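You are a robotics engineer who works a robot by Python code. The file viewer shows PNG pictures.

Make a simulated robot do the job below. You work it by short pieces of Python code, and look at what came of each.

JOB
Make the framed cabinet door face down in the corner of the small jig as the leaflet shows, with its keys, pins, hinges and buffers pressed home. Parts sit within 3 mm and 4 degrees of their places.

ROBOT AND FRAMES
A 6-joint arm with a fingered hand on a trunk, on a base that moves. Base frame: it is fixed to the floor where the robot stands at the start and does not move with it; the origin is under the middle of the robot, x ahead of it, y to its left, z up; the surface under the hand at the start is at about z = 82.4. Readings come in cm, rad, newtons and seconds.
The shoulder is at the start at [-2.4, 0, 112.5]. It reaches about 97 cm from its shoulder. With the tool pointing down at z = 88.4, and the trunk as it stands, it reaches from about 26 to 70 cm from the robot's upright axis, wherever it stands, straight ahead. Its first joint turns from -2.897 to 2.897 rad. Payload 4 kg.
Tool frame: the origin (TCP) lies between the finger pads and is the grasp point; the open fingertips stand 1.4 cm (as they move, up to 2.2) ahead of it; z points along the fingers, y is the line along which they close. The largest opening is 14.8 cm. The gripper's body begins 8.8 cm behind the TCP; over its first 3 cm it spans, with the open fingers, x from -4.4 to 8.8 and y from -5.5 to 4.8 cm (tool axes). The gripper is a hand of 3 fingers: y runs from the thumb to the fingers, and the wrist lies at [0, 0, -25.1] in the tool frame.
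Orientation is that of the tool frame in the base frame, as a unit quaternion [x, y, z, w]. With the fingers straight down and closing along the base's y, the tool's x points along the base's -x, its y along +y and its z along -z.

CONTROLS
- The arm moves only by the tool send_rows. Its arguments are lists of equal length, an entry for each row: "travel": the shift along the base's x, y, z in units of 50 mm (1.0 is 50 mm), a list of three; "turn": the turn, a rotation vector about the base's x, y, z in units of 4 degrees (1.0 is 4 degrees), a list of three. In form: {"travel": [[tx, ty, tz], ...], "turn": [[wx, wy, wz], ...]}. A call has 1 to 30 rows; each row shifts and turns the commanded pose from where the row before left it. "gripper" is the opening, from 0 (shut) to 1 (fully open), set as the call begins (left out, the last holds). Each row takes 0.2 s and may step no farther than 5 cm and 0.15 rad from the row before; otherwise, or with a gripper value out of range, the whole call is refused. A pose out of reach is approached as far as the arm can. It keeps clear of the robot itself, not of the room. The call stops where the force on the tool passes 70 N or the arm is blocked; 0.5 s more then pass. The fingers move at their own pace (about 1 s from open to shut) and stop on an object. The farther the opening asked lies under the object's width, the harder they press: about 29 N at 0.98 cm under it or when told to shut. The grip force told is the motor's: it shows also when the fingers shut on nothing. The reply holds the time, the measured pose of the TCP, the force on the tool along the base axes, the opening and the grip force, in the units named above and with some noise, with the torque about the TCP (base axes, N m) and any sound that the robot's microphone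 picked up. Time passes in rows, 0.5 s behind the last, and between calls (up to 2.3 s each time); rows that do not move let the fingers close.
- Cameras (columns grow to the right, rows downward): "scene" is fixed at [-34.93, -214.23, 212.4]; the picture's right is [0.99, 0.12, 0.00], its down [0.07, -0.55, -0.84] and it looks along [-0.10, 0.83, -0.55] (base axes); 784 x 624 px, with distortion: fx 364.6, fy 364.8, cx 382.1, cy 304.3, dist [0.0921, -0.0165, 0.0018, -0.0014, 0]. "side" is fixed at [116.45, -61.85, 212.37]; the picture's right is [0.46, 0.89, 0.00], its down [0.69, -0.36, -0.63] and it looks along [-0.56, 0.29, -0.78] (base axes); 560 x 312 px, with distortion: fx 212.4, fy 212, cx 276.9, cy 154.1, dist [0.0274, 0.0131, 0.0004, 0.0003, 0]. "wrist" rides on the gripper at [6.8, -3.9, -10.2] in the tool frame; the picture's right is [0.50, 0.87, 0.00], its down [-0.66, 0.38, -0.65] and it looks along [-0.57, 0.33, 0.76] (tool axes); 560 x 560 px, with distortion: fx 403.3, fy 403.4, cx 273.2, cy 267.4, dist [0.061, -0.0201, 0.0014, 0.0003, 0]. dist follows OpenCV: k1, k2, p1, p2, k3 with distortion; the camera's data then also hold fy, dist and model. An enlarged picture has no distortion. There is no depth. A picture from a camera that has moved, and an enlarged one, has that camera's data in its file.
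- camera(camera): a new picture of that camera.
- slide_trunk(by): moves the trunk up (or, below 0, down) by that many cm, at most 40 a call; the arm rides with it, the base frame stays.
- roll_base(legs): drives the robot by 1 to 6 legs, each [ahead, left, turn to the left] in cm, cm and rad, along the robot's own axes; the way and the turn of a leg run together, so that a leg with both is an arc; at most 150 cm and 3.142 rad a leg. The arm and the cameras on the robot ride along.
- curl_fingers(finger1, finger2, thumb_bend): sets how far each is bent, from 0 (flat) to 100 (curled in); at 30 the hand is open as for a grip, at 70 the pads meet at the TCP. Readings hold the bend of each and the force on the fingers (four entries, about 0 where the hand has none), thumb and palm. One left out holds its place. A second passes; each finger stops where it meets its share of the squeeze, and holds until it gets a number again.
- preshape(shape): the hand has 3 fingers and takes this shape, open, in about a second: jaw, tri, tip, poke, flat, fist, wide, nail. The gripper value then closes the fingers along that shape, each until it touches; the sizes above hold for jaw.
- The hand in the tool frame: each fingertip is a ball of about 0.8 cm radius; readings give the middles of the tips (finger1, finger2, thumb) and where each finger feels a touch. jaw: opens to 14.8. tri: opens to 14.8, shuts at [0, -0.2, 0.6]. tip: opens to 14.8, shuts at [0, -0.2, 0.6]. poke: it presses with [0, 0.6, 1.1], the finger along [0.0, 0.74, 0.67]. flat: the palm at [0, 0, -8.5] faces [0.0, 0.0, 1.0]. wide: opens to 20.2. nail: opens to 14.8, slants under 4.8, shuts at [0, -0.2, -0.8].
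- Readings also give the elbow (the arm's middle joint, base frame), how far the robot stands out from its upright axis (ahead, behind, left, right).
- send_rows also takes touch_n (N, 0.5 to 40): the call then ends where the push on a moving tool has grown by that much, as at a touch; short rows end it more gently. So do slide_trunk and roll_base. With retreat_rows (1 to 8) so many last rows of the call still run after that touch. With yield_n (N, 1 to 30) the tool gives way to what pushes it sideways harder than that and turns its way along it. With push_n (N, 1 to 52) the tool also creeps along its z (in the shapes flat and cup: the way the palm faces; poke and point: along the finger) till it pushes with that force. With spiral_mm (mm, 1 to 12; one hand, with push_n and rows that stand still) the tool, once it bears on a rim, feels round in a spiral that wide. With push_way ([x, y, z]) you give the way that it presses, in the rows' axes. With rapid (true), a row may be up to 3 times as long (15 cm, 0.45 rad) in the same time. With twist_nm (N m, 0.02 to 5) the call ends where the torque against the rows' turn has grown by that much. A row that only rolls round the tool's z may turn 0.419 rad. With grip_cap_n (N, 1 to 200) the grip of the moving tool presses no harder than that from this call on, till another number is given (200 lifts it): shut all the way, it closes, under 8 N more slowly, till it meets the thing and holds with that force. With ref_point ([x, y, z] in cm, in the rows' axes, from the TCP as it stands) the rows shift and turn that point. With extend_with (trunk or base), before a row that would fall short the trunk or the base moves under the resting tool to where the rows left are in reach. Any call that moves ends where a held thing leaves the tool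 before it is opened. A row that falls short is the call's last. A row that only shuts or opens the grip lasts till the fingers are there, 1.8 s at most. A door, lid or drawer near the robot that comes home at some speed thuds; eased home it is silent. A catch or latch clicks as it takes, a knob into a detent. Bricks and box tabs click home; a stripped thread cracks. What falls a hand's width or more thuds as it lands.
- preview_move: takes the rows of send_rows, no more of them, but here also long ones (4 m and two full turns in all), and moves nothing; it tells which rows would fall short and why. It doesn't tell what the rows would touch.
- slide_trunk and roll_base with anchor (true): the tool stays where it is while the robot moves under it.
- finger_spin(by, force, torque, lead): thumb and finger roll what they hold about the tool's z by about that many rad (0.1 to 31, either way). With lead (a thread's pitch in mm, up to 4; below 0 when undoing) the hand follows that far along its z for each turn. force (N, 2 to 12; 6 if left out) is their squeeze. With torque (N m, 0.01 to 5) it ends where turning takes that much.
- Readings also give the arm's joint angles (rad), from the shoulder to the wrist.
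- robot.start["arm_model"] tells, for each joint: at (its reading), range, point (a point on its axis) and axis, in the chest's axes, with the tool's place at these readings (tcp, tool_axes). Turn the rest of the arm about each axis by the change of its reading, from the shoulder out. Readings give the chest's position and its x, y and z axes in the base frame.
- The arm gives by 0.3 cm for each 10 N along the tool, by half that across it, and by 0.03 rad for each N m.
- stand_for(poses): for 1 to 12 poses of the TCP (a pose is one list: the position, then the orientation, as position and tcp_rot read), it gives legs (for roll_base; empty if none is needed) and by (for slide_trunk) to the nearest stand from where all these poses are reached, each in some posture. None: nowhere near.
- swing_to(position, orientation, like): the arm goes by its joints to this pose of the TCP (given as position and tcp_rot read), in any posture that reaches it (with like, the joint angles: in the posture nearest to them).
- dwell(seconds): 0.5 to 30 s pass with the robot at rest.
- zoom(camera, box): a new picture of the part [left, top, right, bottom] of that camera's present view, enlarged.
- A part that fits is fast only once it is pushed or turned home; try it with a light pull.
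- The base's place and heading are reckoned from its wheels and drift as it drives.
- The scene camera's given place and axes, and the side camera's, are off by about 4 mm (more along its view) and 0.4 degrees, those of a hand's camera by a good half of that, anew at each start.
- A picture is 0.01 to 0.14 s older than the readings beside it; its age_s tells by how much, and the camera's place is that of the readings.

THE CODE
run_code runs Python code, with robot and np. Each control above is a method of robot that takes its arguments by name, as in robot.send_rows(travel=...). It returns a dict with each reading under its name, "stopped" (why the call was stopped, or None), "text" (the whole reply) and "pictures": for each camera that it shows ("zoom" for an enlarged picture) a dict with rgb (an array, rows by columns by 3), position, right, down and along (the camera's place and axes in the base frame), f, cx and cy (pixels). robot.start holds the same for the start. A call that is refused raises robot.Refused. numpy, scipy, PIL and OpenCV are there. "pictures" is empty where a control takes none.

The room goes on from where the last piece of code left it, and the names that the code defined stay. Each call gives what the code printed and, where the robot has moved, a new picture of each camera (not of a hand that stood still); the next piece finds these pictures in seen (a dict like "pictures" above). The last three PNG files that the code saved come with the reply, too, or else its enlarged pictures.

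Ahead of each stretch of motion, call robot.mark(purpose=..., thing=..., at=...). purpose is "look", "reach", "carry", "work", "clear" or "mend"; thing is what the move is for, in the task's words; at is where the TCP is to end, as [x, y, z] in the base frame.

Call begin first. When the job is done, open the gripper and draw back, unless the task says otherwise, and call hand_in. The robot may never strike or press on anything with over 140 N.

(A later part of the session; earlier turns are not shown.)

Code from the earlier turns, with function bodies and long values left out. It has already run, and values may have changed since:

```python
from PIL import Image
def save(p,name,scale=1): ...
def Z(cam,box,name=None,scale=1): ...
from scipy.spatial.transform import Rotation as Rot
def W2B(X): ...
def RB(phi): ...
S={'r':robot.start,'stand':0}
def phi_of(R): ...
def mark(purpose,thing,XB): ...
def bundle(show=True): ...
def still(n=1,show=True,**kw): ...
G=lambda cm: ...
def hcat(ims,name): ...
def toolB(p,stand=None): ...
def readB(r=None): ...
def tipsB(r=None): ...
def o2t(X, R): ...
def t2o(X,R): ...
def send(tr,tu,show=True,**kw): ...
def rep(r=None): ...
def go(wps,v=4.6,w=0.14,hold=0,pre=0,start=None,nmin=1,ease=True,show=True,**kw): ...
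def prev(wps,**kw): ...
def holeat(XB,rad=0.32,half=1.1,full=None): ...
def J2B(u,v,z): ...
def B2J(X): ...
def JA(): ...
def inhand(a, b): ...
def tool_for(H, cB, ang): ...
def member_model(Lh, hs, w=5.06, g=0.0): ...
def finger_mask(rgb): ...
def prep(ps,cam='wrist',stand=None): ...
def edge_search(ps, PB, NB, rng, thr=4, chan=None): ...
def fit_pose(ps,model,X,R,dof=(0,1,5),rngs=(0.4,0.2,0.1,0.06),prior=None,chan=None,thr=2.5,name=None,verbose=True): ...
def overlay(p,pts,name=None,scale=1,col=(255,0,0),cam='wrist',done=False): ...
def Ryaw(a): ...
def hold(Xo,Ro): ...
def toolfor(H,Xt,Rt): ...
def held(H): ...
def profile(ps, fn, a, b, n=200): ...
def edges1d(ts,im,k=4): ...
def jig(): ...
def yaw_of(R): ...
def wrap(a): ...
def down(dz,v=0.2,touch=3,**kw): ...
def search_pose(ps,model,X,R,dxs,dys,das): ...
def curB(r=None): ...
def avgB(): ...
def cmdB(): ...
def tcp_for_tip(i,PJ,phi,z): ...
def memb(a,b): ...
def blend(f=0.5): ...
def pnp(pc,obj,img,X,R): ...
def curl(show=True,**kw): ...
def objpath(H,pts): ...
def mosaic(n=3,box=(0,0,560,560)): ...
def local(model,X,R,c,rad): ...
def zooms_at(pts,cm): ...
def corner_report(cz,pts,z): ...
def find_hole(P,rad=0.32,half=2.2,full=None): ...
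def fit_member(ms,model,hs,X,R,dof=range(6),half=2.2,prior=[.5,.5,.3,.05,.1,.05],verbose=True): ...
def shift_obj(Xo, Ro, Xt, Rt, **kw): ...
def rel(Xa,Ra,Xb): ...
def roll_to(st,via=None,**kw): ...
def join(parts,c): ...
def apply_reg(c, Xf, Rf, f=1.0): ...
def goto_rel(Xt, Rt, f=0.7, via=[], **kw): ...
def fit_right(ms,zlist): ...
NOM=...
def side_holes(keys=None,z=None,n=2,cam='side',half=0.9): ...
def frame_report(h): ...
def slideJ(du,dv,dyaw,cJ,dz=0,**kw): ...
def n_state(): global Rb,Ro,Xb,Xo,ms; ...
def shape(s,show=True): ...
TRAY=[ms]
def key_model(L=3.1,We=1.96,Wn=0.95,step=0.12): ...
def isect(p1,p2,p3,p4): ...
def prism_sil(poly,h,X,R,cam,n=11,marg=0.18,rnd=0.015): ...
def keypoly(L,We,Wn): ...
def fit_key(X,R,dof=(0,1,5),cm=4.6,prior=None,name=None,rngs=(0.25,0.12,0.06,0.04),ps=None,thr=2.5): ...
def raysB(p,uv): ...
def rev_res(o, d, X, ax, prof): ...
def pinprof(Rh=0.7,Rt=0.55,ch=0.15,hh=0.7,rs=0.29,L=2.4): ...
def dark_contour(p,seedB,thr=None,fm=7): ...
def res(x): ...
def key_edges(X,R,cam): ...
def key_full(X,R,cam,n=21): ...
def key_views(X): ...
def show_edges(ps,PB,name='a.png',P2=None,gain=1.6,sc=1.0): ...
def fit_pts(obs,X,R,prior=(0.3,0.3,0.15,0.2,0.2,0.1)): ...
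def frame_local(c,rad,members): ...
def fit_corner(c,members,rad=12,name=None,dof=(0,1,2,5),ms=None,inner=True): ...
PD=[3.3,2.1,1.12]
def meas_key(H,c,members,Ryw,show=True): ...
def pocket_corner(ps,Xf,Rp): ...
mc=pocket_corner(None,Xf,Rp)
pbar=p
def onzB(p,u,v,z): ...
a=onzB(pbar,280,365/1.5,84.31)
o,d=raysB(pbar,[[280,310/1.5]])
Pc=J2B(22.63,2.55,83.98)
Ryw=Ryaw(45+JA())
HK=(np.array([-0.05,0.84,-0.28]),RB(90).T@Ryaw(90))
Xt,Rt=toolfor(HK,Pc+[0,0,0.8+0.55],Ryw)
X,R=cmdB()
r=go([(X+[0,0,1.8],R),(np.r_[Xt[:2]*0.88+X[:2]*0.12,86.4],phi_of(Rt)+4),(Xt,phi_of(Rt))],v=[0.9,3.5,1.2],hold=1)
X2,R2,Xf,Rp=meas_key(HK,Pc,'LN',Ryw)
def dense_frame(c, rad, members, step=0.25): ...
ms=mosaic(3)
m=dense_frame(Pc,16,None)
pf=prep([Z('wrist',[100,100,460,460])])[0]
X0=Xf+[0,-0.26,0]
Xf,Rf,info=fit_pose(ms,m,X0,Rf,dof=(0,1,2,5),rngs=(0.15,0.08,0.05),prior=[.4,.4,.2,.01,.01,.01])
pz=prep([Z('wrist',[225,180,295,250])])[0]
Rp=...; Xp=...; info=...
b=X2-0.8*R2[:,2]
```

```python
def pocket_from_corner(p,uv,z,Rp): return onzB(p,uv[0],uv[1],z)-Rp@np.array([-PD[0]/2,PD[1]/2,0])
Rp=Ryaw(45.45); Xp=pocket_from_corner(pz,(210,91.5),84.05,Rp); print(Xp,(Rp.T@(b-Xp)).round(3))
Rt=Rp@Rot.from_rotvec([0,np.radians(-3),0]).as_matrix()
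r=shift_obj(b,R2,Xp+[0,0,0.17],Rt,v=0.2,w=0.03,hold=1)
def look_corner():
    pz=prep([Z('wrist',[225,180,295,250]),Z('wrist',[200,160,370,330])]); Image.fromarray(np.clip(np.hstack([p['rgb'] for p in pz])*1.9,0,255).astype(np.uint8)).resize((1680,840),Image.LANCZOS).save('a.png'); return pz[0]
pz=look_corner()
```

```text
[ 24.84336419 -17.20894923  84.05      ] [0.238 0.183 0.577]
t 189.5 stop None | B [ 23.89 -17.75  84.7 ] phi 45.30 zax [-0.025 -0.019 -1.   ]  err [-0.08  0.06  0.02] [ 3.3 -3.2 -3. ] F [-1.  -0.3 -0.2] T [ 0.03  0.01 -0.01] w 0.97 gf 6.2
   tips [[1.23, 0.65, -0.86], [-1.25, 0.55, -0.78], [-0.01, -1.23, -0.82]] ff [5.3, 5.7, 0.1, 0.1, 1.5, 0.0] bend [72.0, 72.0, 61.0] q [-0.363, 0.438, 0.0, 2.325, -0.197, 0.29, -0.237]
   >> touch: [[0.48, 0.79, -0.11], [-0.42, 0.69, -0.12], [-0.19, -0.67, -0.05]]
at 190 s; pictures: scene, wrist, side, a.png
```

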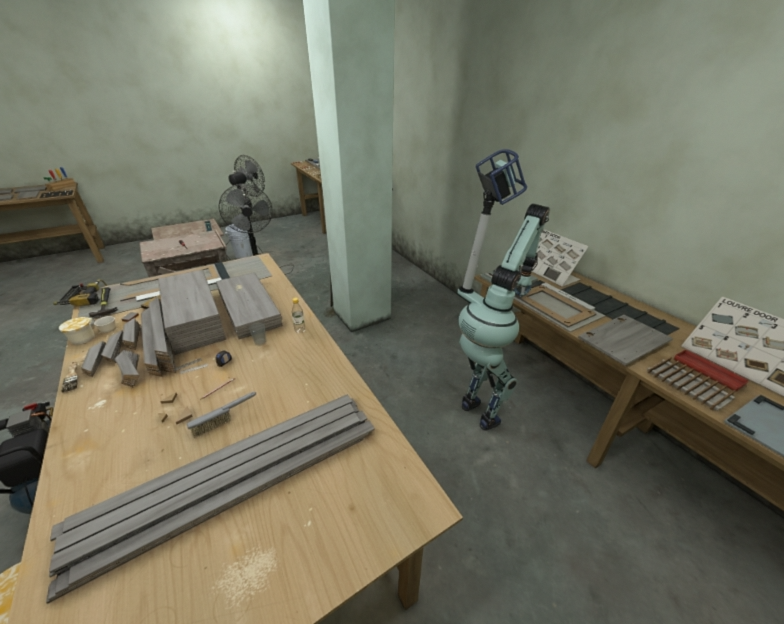

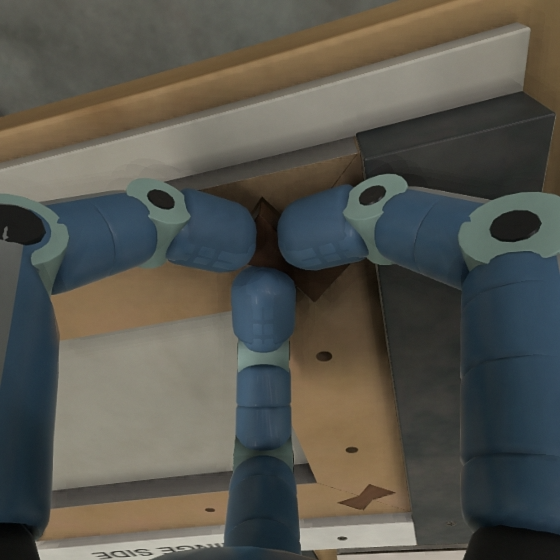

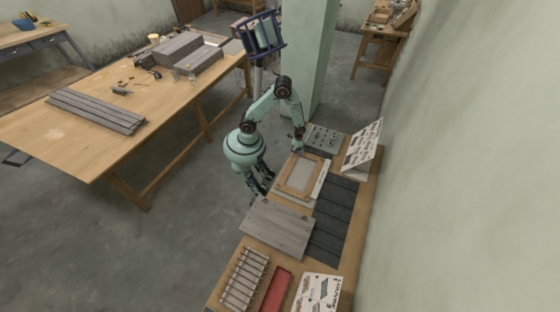

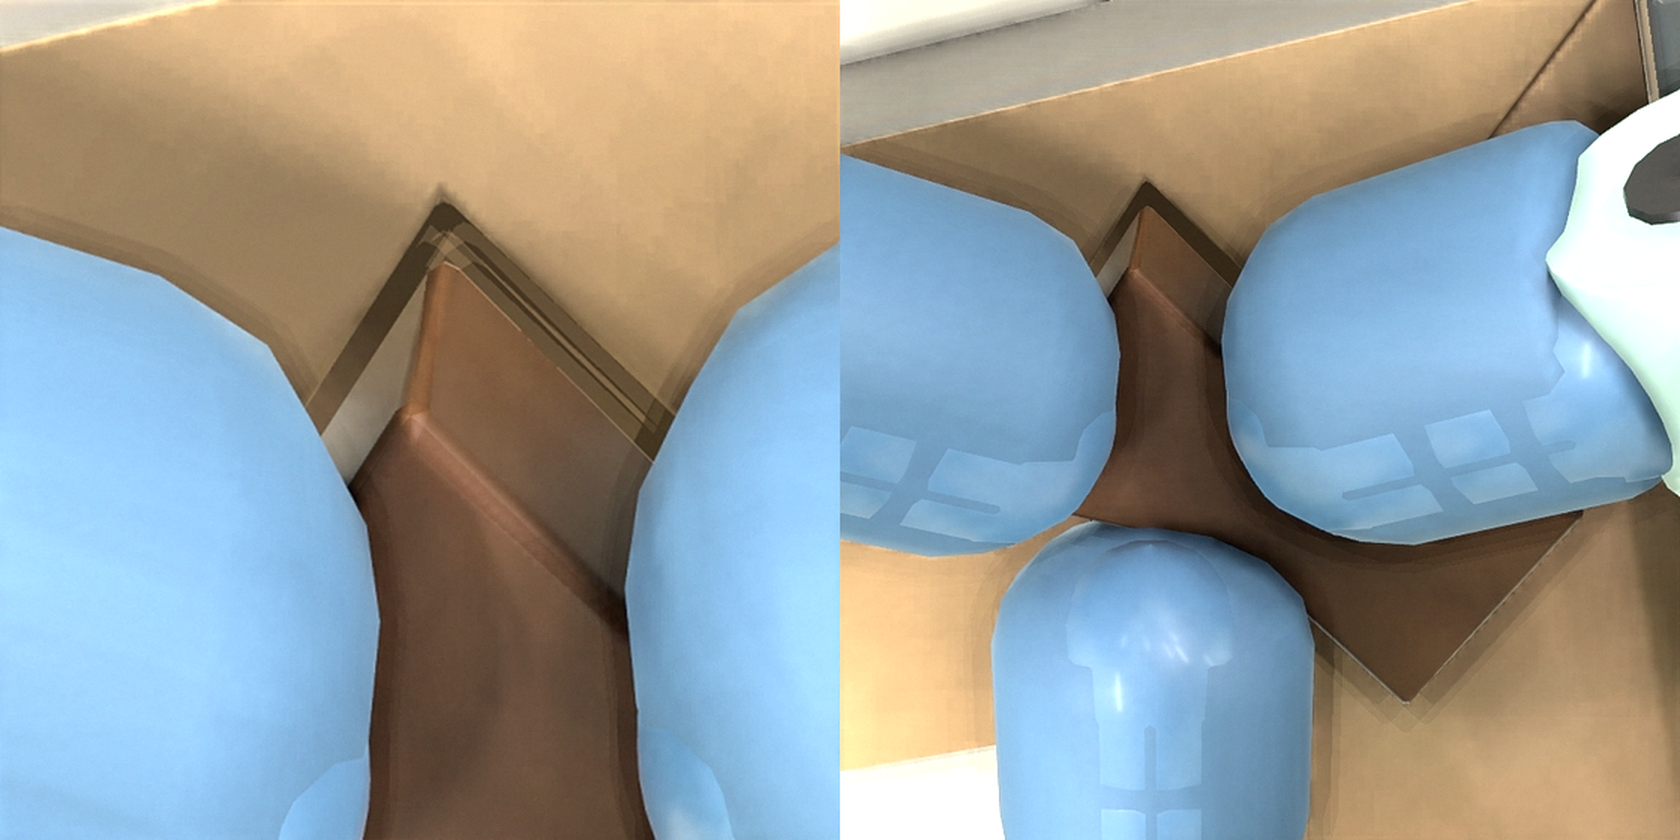

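```python
X,R=cmdB()
r=go([(X+Rp@np.array([0.02,-0.035,-0.2]),R),(X+Rp@np.array([0.02,-0.035,-0.6]),R)],v=0.1,ease=False,touch_n=2.5)
pz=look_corner()
```

```text
t 191.4 stop stopped in row 7: the force on the tool changed by as much as was asked; the commanded pose now lies on the row's line, as far along as the tool got | B [ 23.88 -17.86  84.29] phi 45.26 zax [-0.024 -0.018 -1.   ]  F [-0.1  1.1  0.5] T [ 0.   -0.01 -0.01] w 1.04 gf 6.4
   tips [[1.19, 0.73, -0.83], [-1.17, 0.6, -0.86], [-0.01, -1.23, -0.82]] ff [6.1, 5.7, 0.0, 0.0, 1.5, 0.0] bend [72.0, 72.0, 61.0] q [-0.36, 0.449, 0.0, 2.323, -0.202, 0.281, -0.234]
   >> touch: [[0.58, 0.73, -0.2], [-0.54, 0.86, -0.14], [-0.13, -0.74, -0.17]]
   >> stopped in row 7: the force on the tool changed by as much as was asked; the commanded pose now lies on the row's line, as far along as the tool got
at 191 s; pictures: scene, wrist, side, a.png
```

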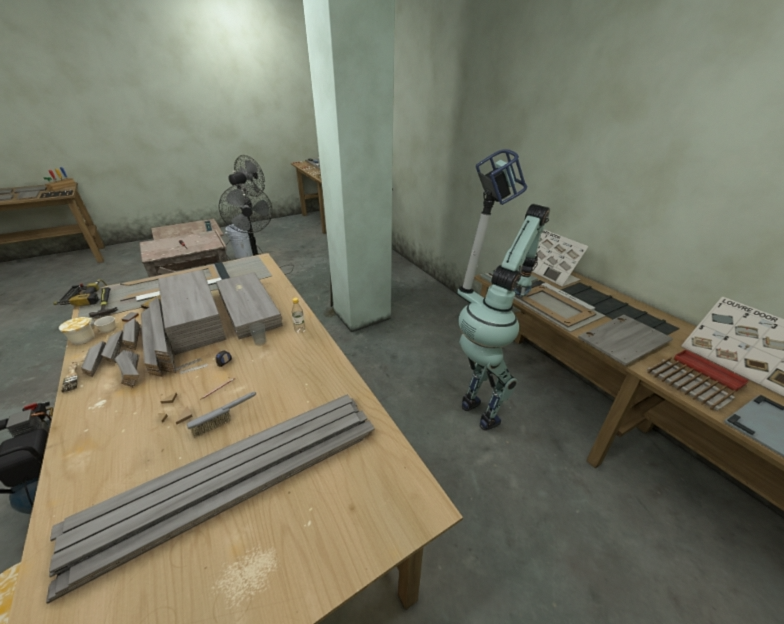

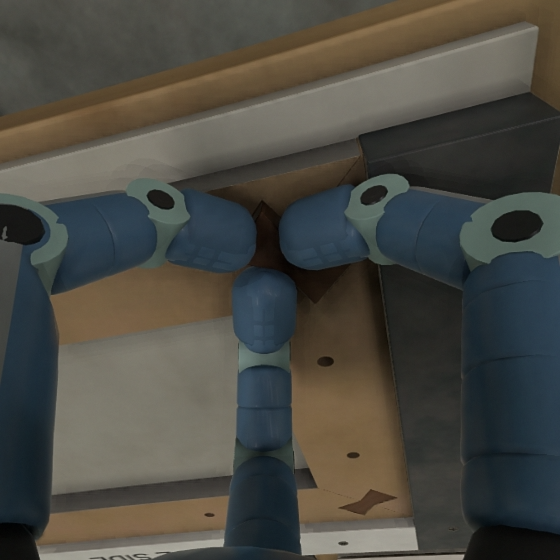

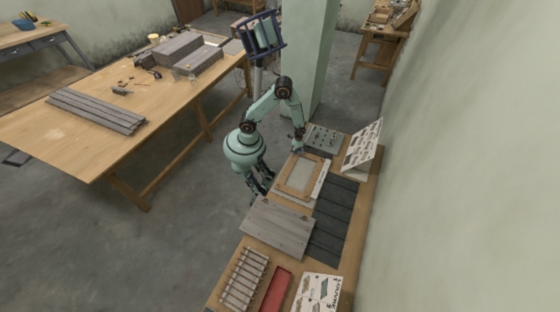

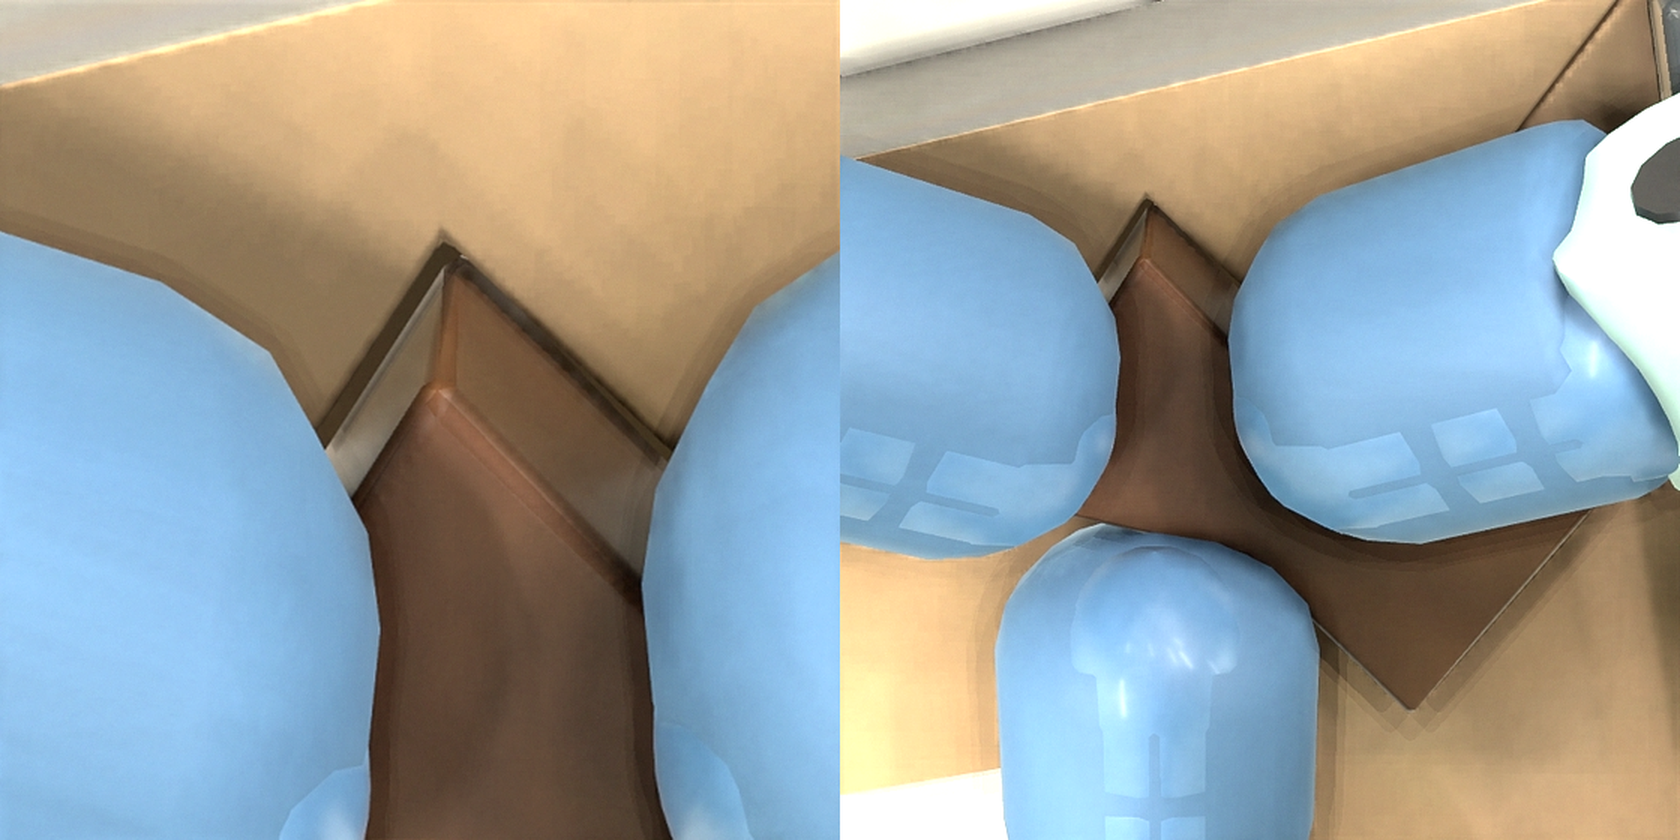

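```python
X,R=cmdB()
r=go([(X+Rp@np.array([-0.03,0.0,0]),R)],v=0.04,ease=False,push_n=4,hold=5)
pz=look_corner()
```

```text
t 192.9 stop None | B [ 23.82 -17.86  84.12] phi 45.24 zax [-0.026 -0.017 -1.   ]  F [-0.5  0.7  3.3] T [0.07 0.05 0.  ] w 1.11 gf 6.2
   tips [[1.19, 0.73, -0.83], [-1.17, 0.6, -0.86], [-0.1, -1.23, -0.87]] ff [8.3, 4.6, 0.1, 0.0, 3.8, 0.0] bend [72.0, 72.0, 61.0] q [-0.358, 0.454, 0.0, 2.325, -0.199, 0.272, -0.237]
   >> mean force: [-1.04, 0.64, 1.8]
   >> touch: [[0.65, 0.78, -0.21], [-0.46, 0.7, -0.05], [-0.15, -0.75, -0.12]]
at 193 s; pictures: scene, wrist, side, a.png
```

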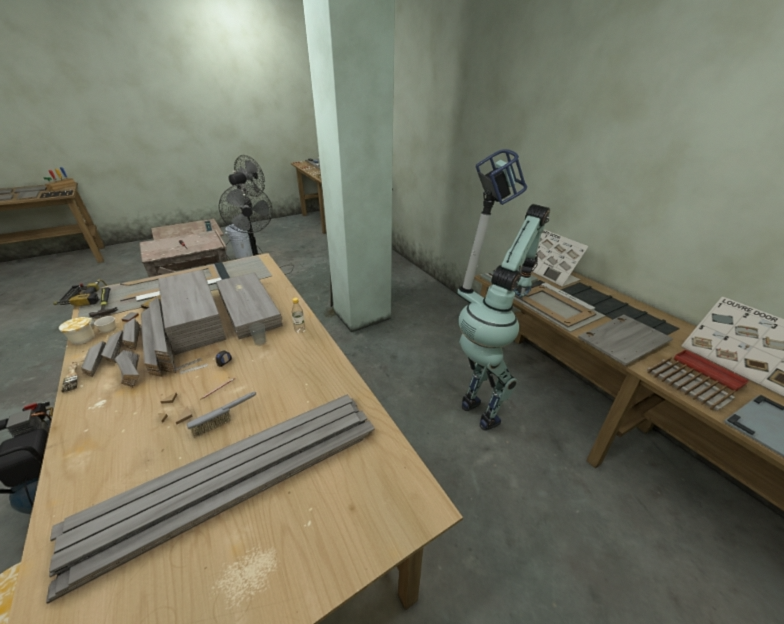

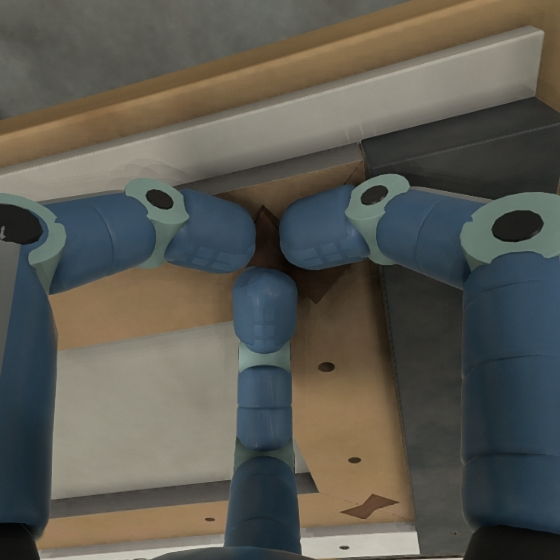

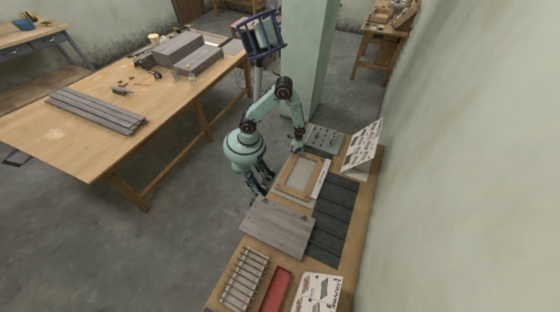

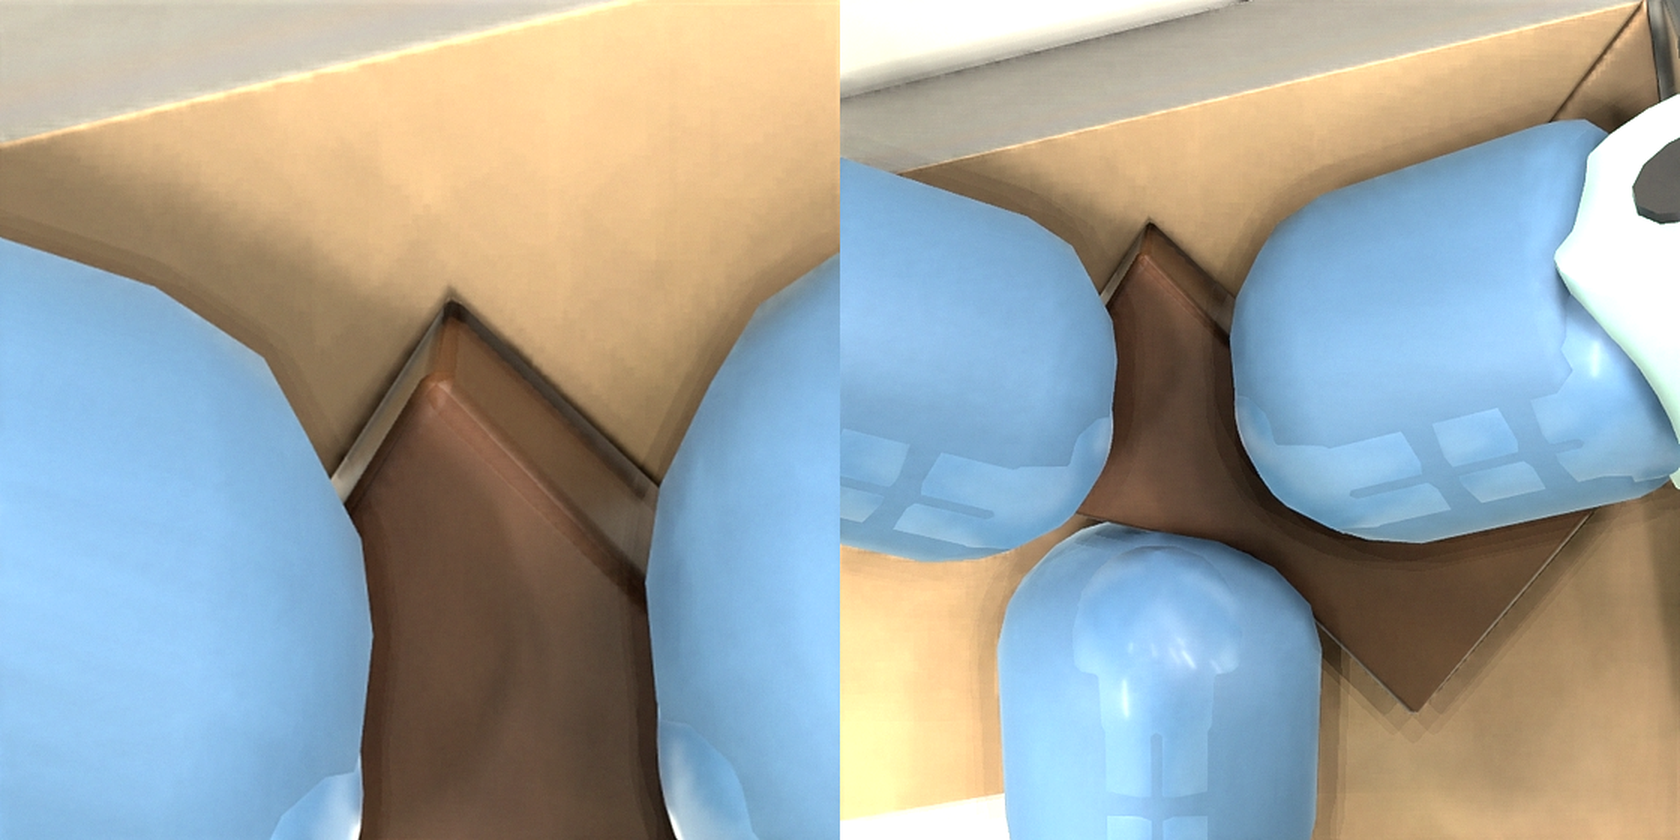

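```python
mark('work','key',Xp)
X,R=cmdB(); T=Xp-0.6*Rp[:,0]
r=go([(X+[0,0,0.4],R),(X+[0,0,1.0],R),(np.r_[T[:2],X[2]+1.25],88)],v=[0.3,0.6,0.6],gripper=G(1.9),pre=1)
ps=zooms_at([Xp],5); save(np.clip(ps[0]['rgb']*1.7,0,255).astype(np.uint8),'a.png',2)
Xq,Rq,info=fit_pose(ps,key_model(3.24,2.05,1.03),np.r_[Xp[:2],84.03],Rp,dof=(0,1),rngs=(0.2,0.1,0.06))
```

```text
t 196.0 stop None | B [ 24.52 -17.78  85.03] phi 88.08 zax [-0.001 -0.003 -1.   ]  err [ 0.1  -0.14 -0.35] [-3.3  0.6  1.4] F [ 0.7  0.2 -0.3] T [ 0.02 -0.   -0.02] w 1.89 gf 0.0
   tips [[1.47, 0.88, -0.76], [-1.43, 0.9, -0.85], [-0.06, -1.71, -0.81]] ff [0.1, 0.0, 0.0, 0.0, 0.0, 0.0] bend [70.0, 70.0, 58.0] q [-0.356, 0.424, 0.0, 2.33, -0.182, 0.272, -1.005]
fit n 34 inl 33 med 0.007 X [ 24.632 -17.222  84.03 ] yaw 45.45 normal [0. 0. 1.]
at 196 s; pictures: scene, wrist, side, a.png
```

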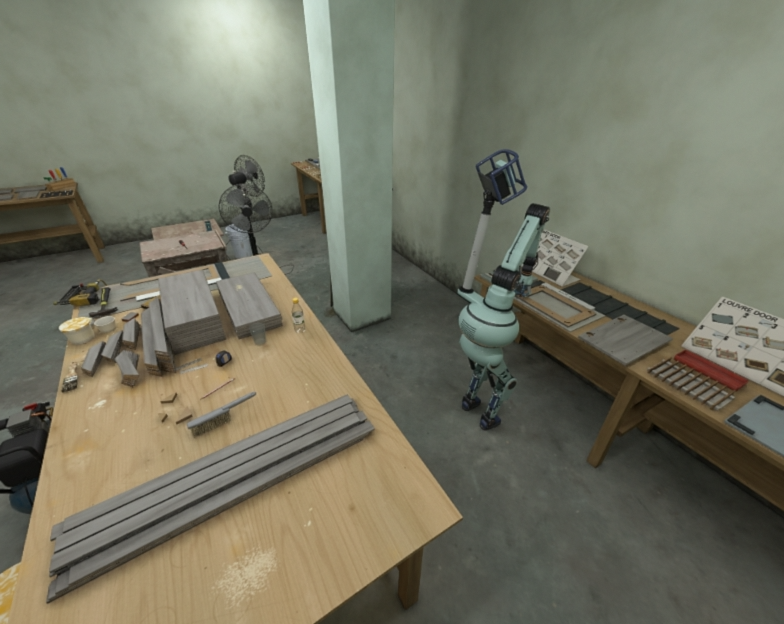

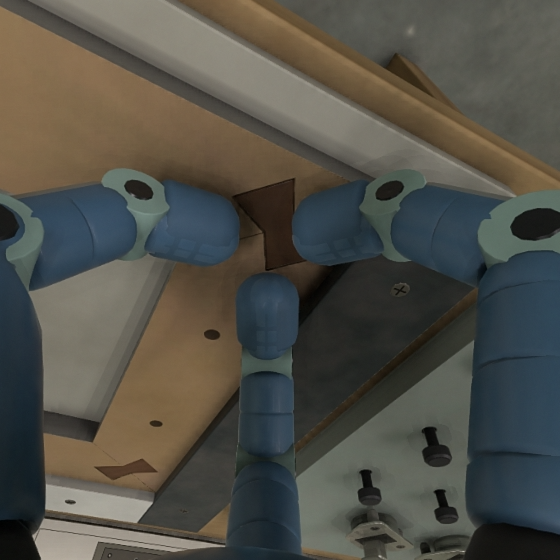

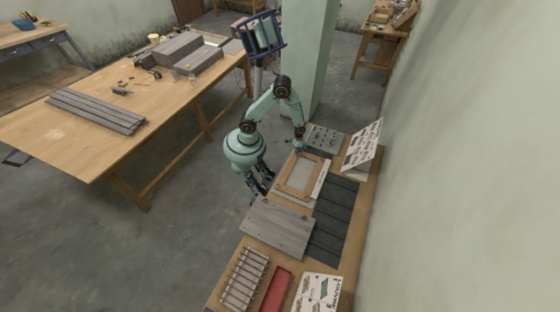

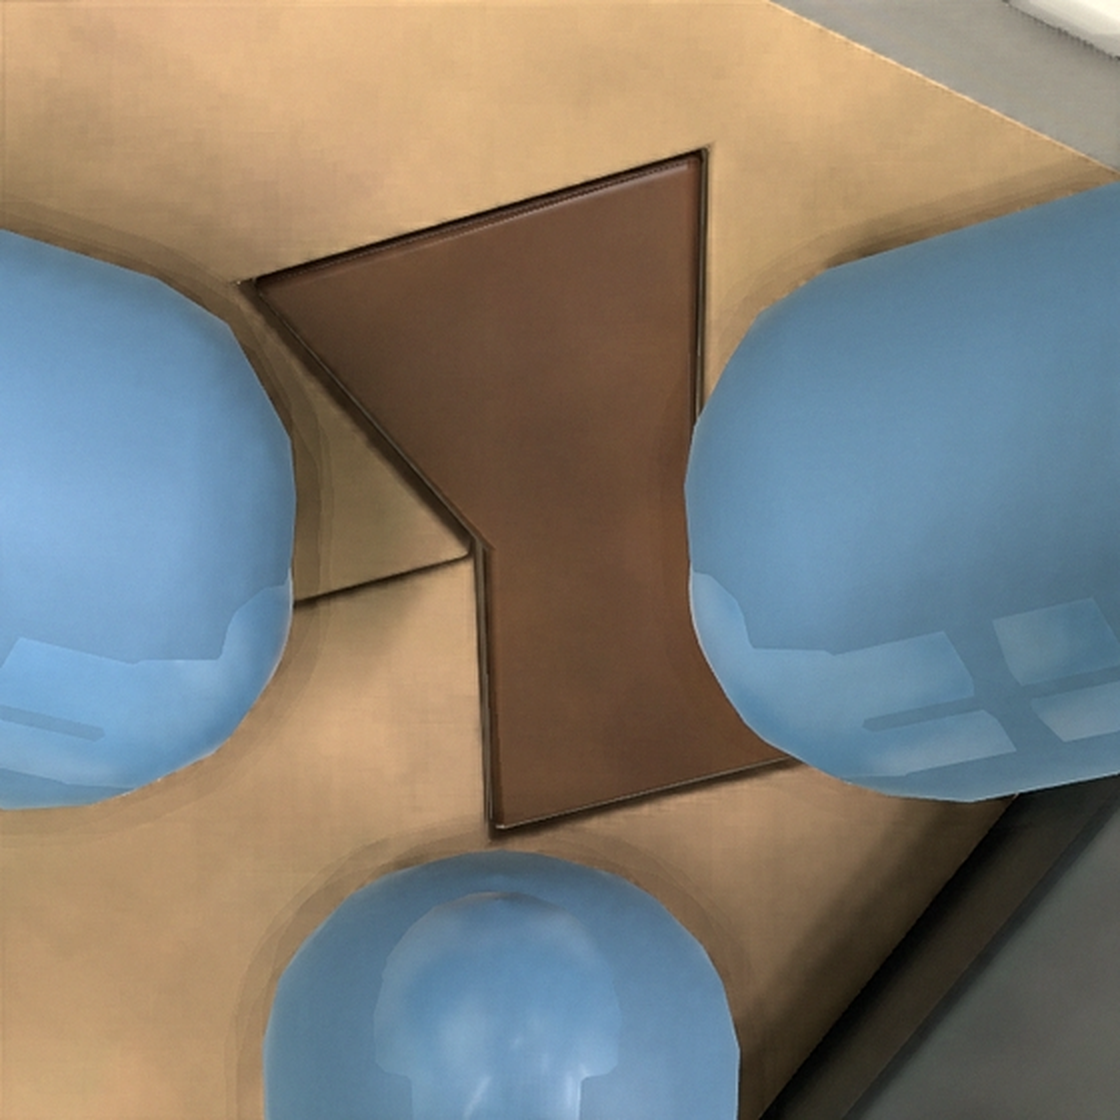

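```python
def after_push(F):
    S['cmd']=None; X,R=avgB(); S['cmd']=t2o(X+R[:,2]*0.043*F,R)
def press_key(T,phi,F=25):
    S['cmd']=None
    r=goto_rel(np.r_[T[:2],84.35],phi,v=0.4,gripper=0,grip_cap_n=200,hold=1)
    r=still(10,push_n=F); after_push(W2B(r['force'])[2]); return r
r=press_key(Xq-0.6*Rq[:,0],90)
Tq=W2B(r['ft_torque']); Fz=W2B(r['force'])[2]; print('contact offset',-Tq[1]/Fz*100,Tq[0]/Fz*100)
assert np.hypot(*Tq[:2])/Fz<0.009
mark('reach','key',[28.36,13.0,84.2])
X,R=cmdB()
r=go([(np.r_[X[:2],85.3],R)],v=1.2,ease=False,show=False)
r=go([([25.0,-14,87],90),([28.3,12.9,87.0],90)],v=[2.5,4.5],gripper=G(3.0),hold=1)
X3,R3,info=fit_key(np.array([28.36,13.8,84.35]),Ryaw(90),dof=(0,1,2,5),cm=5.5,rngs=(0.3,0.2,0.12,0.06,0.04),name='a.png')
```

```text
t 197.3 stop None | B [ 24.16 -17.54  84.49] phi 89.95 zax [ 0.002  0.003 -1.   ]  err [-0.05  0.06  0.1 ] [ 2.9 -1.7 -0.9] F [-0.5 -0.5 -1.2] T [-0.01  0.03  0.02] w 0.0 gf 29.2
   tips [[0.62, 0.49, -0.9], [-0.47, 0.33, -0.77], [0.04, -0.56, -0.89]] ff [0.0, 0.0, 0.0, 0.0, 0.0, 0.0] bend [75.0, 75.0, 65.0] q [-0.356, 0.44, 0.0, 2.339, -0.183, 0.239, -1.033]
t 199.5 stop None | B [ 24.25 -17.54  83.83] phi 89.95 zax [ 0.008  0.008 -1.   ]  F [-0.8 -1.6 23.5] T [0.06 0.01 0.  ] w 0.0 gf 28.9
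   tips [[0.63, 0.25, -0.77], [-0.54, 0.29, -0.84], [-0.02, -0.43, -0.87]] ff [0.0, 0.1, 0.1, 0.0, 0.0, 0.1] bend [75.0, 76.0, 84.0] q [-0.356, 0.457, 0.0, 2.339, -0.197, 0.216, -1.021]
   >> mean force: [-0.03, -1.67, 20.88]
contact offset -0.0343332378609613 0.2382561650152033
t 203.1 stop None | B [28.2  12.75 87.35] phi 89.90 zax [-0.004 -0.006 -1.   ]  err [-0.1  -0.15  0.35] [-5.7  3.5 -1.7] F [-0.4  0.3 -0.5] T [ 0.02 -0.01  0.01] w 2.92 gf 0.0
   tips [[1.97, 1.09, -0.82], [-2.07, 1.12, -0.78], [0.01, -2.34, -0.82]] ff [0.1, 0.1, 0.0, 0.1, 0.1, 0.1] bend [67.0, 67.0, 55.0] q [-0.86, 0.745, 0.0, 1.553, -0.147, 0.768, -0.602]
fit n 21 inl 21 med 0.003 X [28.275 13.721 84.083] yaw 89.05 normal [0. 0. 1.]
at 203 s; pictures: scene, wrist, side, a.png
```

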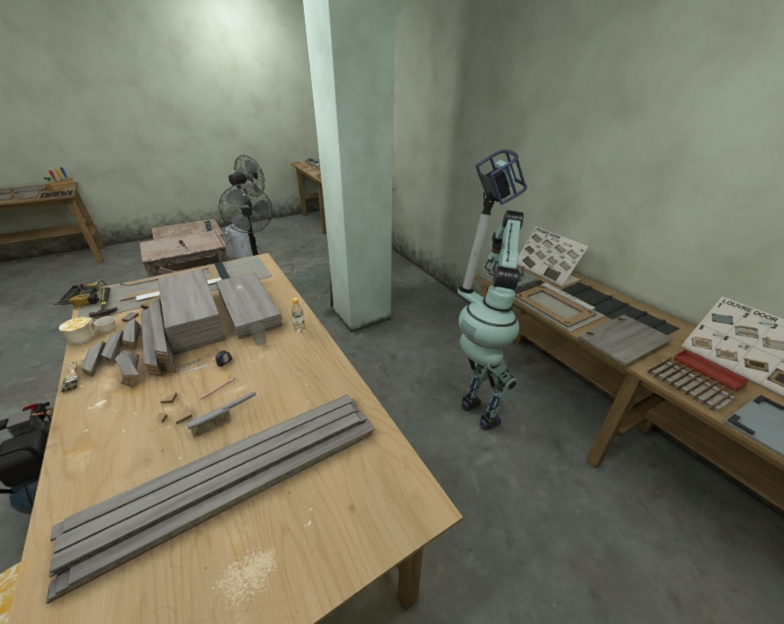

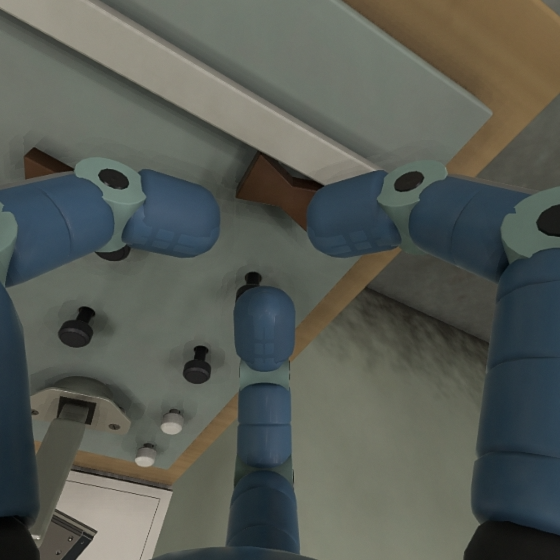

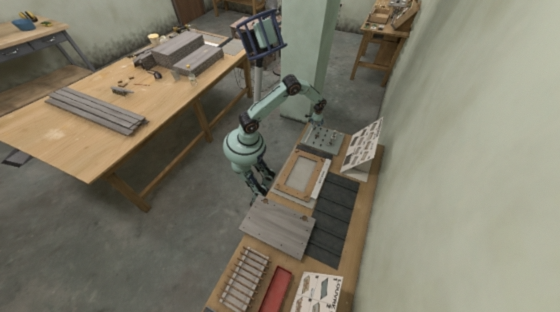

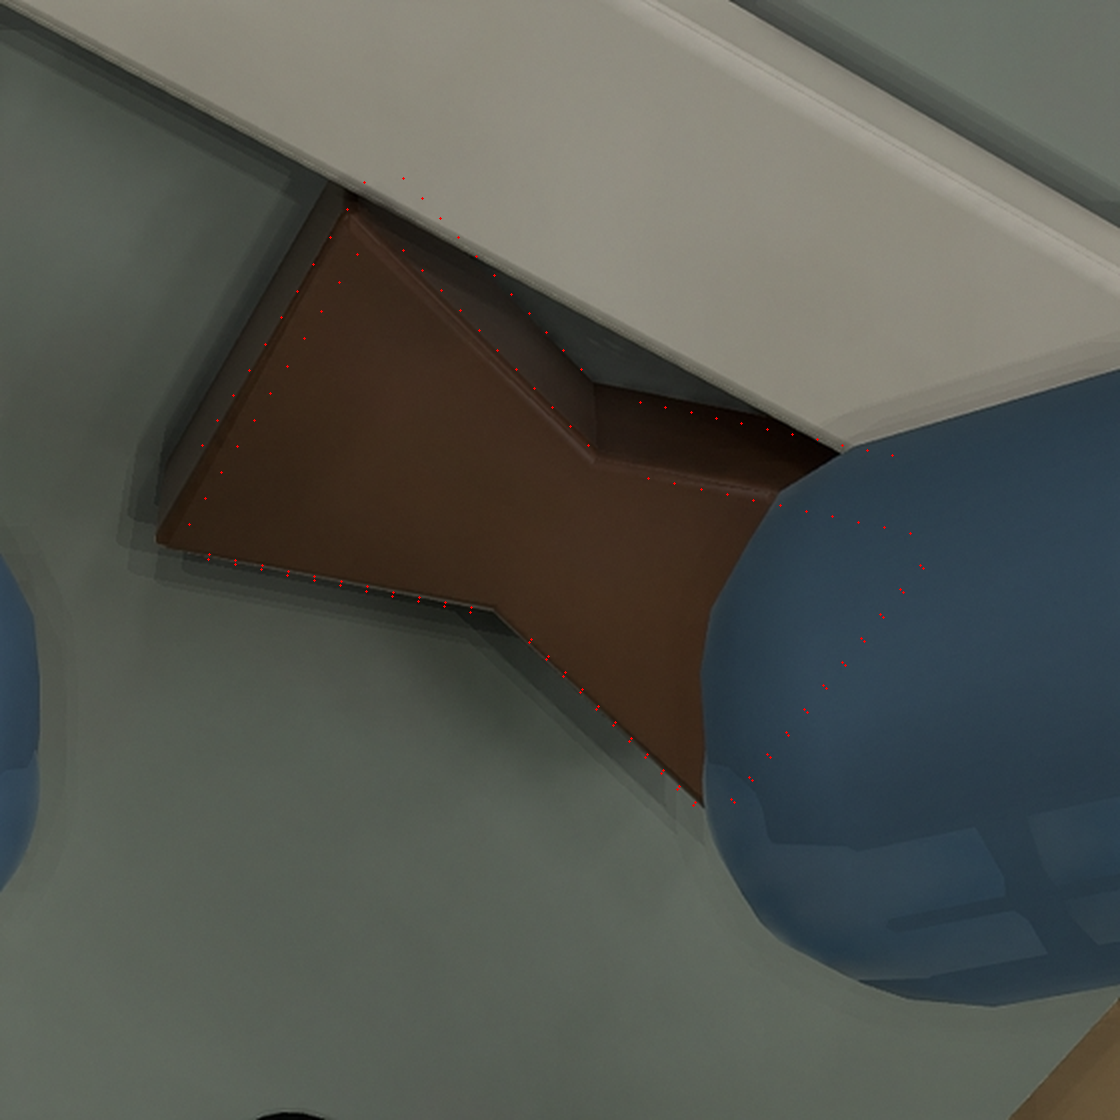

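```python
X3,R3,info=fit_key(np.array([28.2,13.55,84.38]),Ryaw(90),dof=(0,1,5),cm=5.5,rngs=(0.15,0.1,0.06,0.04))
TRAY.append(mosaic(3))
blend(0.8)
Rg=Rot.from_rotvec(np.radians(4)*np.array([-0.5,0.866,0])).as_matrix()@RB(-90)
T=X3+[0.15,0.8,0]
mark('reach','key',np.r_[T[:2],84.15])
X,R=cmdB()
r=go([((X+np.r_[T[:2],86.6])/2,0),(np.r_[T[:2]+[0.15,0],86.4],Rg)],hold=1)
X3,R3,info=fit_key(X3,R3@Ryaw(180),dof=(0,1,2,5),cm=5.5,rngs=(0.3,0.2,0.12,0.06,0.04),name='a.png')
```

```text
fit n 28 inl 28 med 0.001 X [28.114 13.526 84.38 ] yaw 90.10 normal [0. 0. 1.]
t 208.2 stop None | B [28.46 14.37 86.31] phi -89.73 zax [-0.064 -0.034 -0.997]  err [ 0.05  0.05 -0.09] [1.6 3.3 3.5] F [-0.1  0.2 -1.5] T [ 0.01  0.02 -0.01] w 2.92 gf 0.0
   tips [[1.97, 1.09, -0.82], [-2.07, 1.12, -0.78], [0.01, -2.34, -0.82]] ff [0.0, 0.1, 0.0, 0.1, 0.0, 0.0] bend [67.0, 67.0, 55.0] q [-0.862, 0.826, 0.0, 1.422, -0.096, 0.876, 2.498]
fit n 38 inl 38 med 0.003 X [27.96  13.416 84.403] yaw -90.59 normal [0. 0. 1.]
at 208 s; pictures: scene, wrist, side, a.png
```

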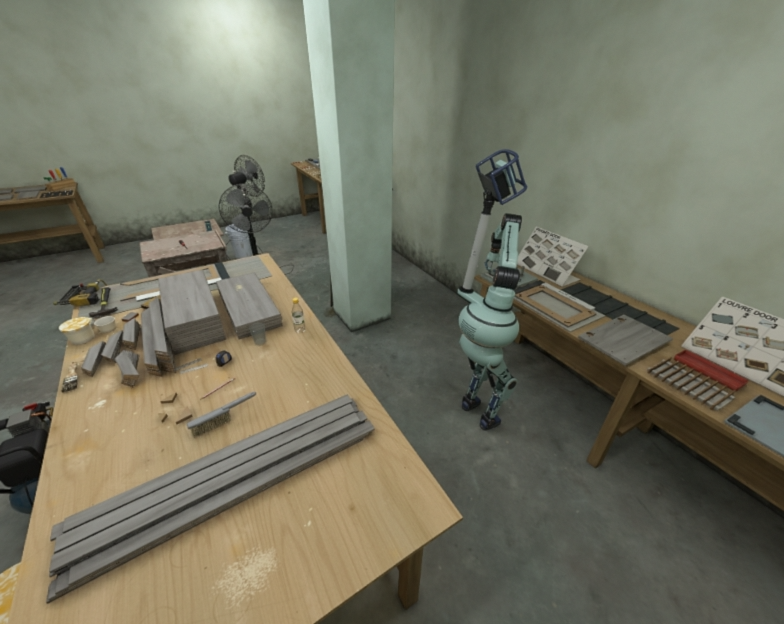

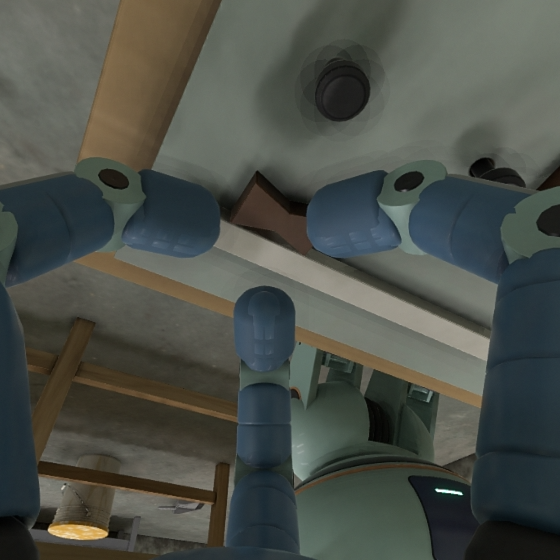

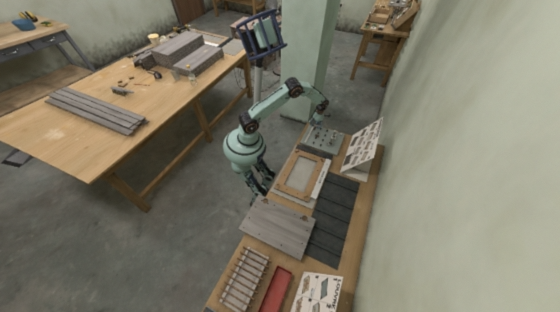

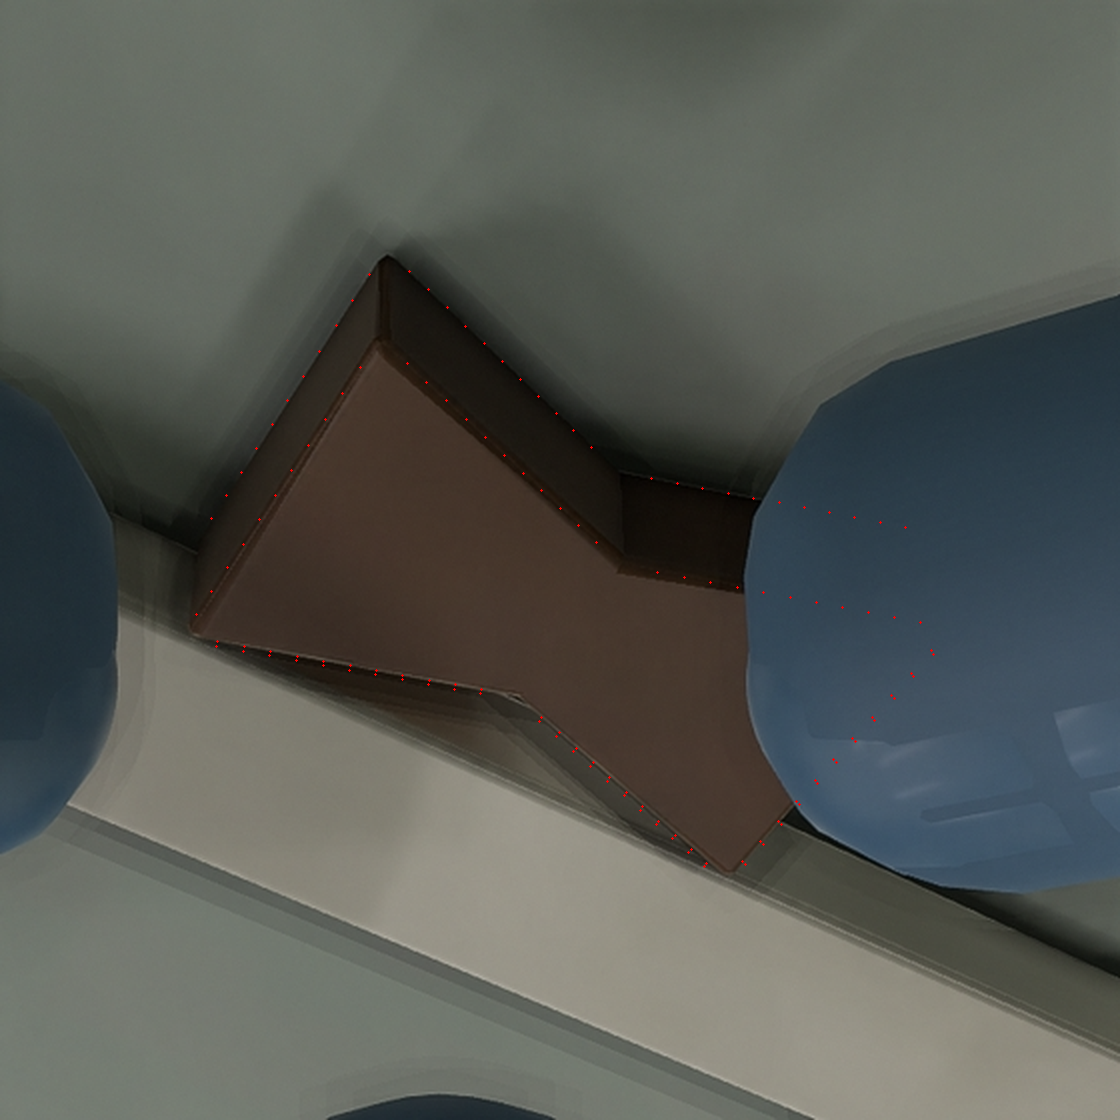

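```python
T=X3+[0.12,0.8,0]
r=goto_rel(np.r_[T[:2],84.55],Rg,v=0.9,f=0.8,gripper=G(2.5))
r=down(0.9,v=0.12,touch=2)
Xk,Rk,info=fit_key(X3,R3,dof=(0,1,2,5),cm=5,name='a.png')
print('in hand',hold(Xk,Rk)[0].round(2))
```

```text
t 209.3 stop None | B [28.01 14.12 84.56] phi -89.67 zax [-0.064 -0.033 -0.997]  err [-0.03 -0.06 -0.06] [2.6 5.1 6.3] F [-0.1 -0.6  0. ] T [ 0.01  0.02 -0.02] w 2.45 gf 0.2
   tips [[1.68, 0.97, -0.84], [-1.81, 1.03, -0.78], [0.0, -2.11, -0.81]] ff [0.1, 0.1, 0.0, 0.0, 0.0, 0.0] bend [69.0, 69.0, 56.0] q [-0.862, 0.848, 0.0, 1.436, -0.099, 0.84, 2.499]
t 211.1 stop stopped in row 7: the force on the tool changed by as much as was asked; the commanded pose now lies on the row's line, as far along as the tool got | B [28.05 14.3  84.13] phi -89.65 zax [-0.065 -0.033 -0.997]  F [-0.1 -0.   0.3] T [0.02 0.02 0.02] w 2.51 gf 0.0
   tips [[1.68, 0.97, -0.84], [-1.81, 1.03, -0.78], [0.0, -2.11, -0.81]] ff [0.0, 0.7, 0.1, 0.1, 0.1, 0.0] bend [69.0, 69.0, 56.0] q [-0.864, 0.857, 0.0, 1.433, -0.099, 0.834, 2.501]
   >> touch: [-, [-1.18, 0.98, -0.13], -]
   >> stopped in row 7: the force on the tool changed by as much as was asked; the commanded pose now lies on the row's line, as far along as the tool got
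fit n 33 inl 33 med 0.003 X [27.976 13.426 84.401] yaw -89.32 normal [0. 0. 1.]
in hand [-0.09  0.89 -0.23]
at 211 s; pictures: scene, wrist, side, a.png
```

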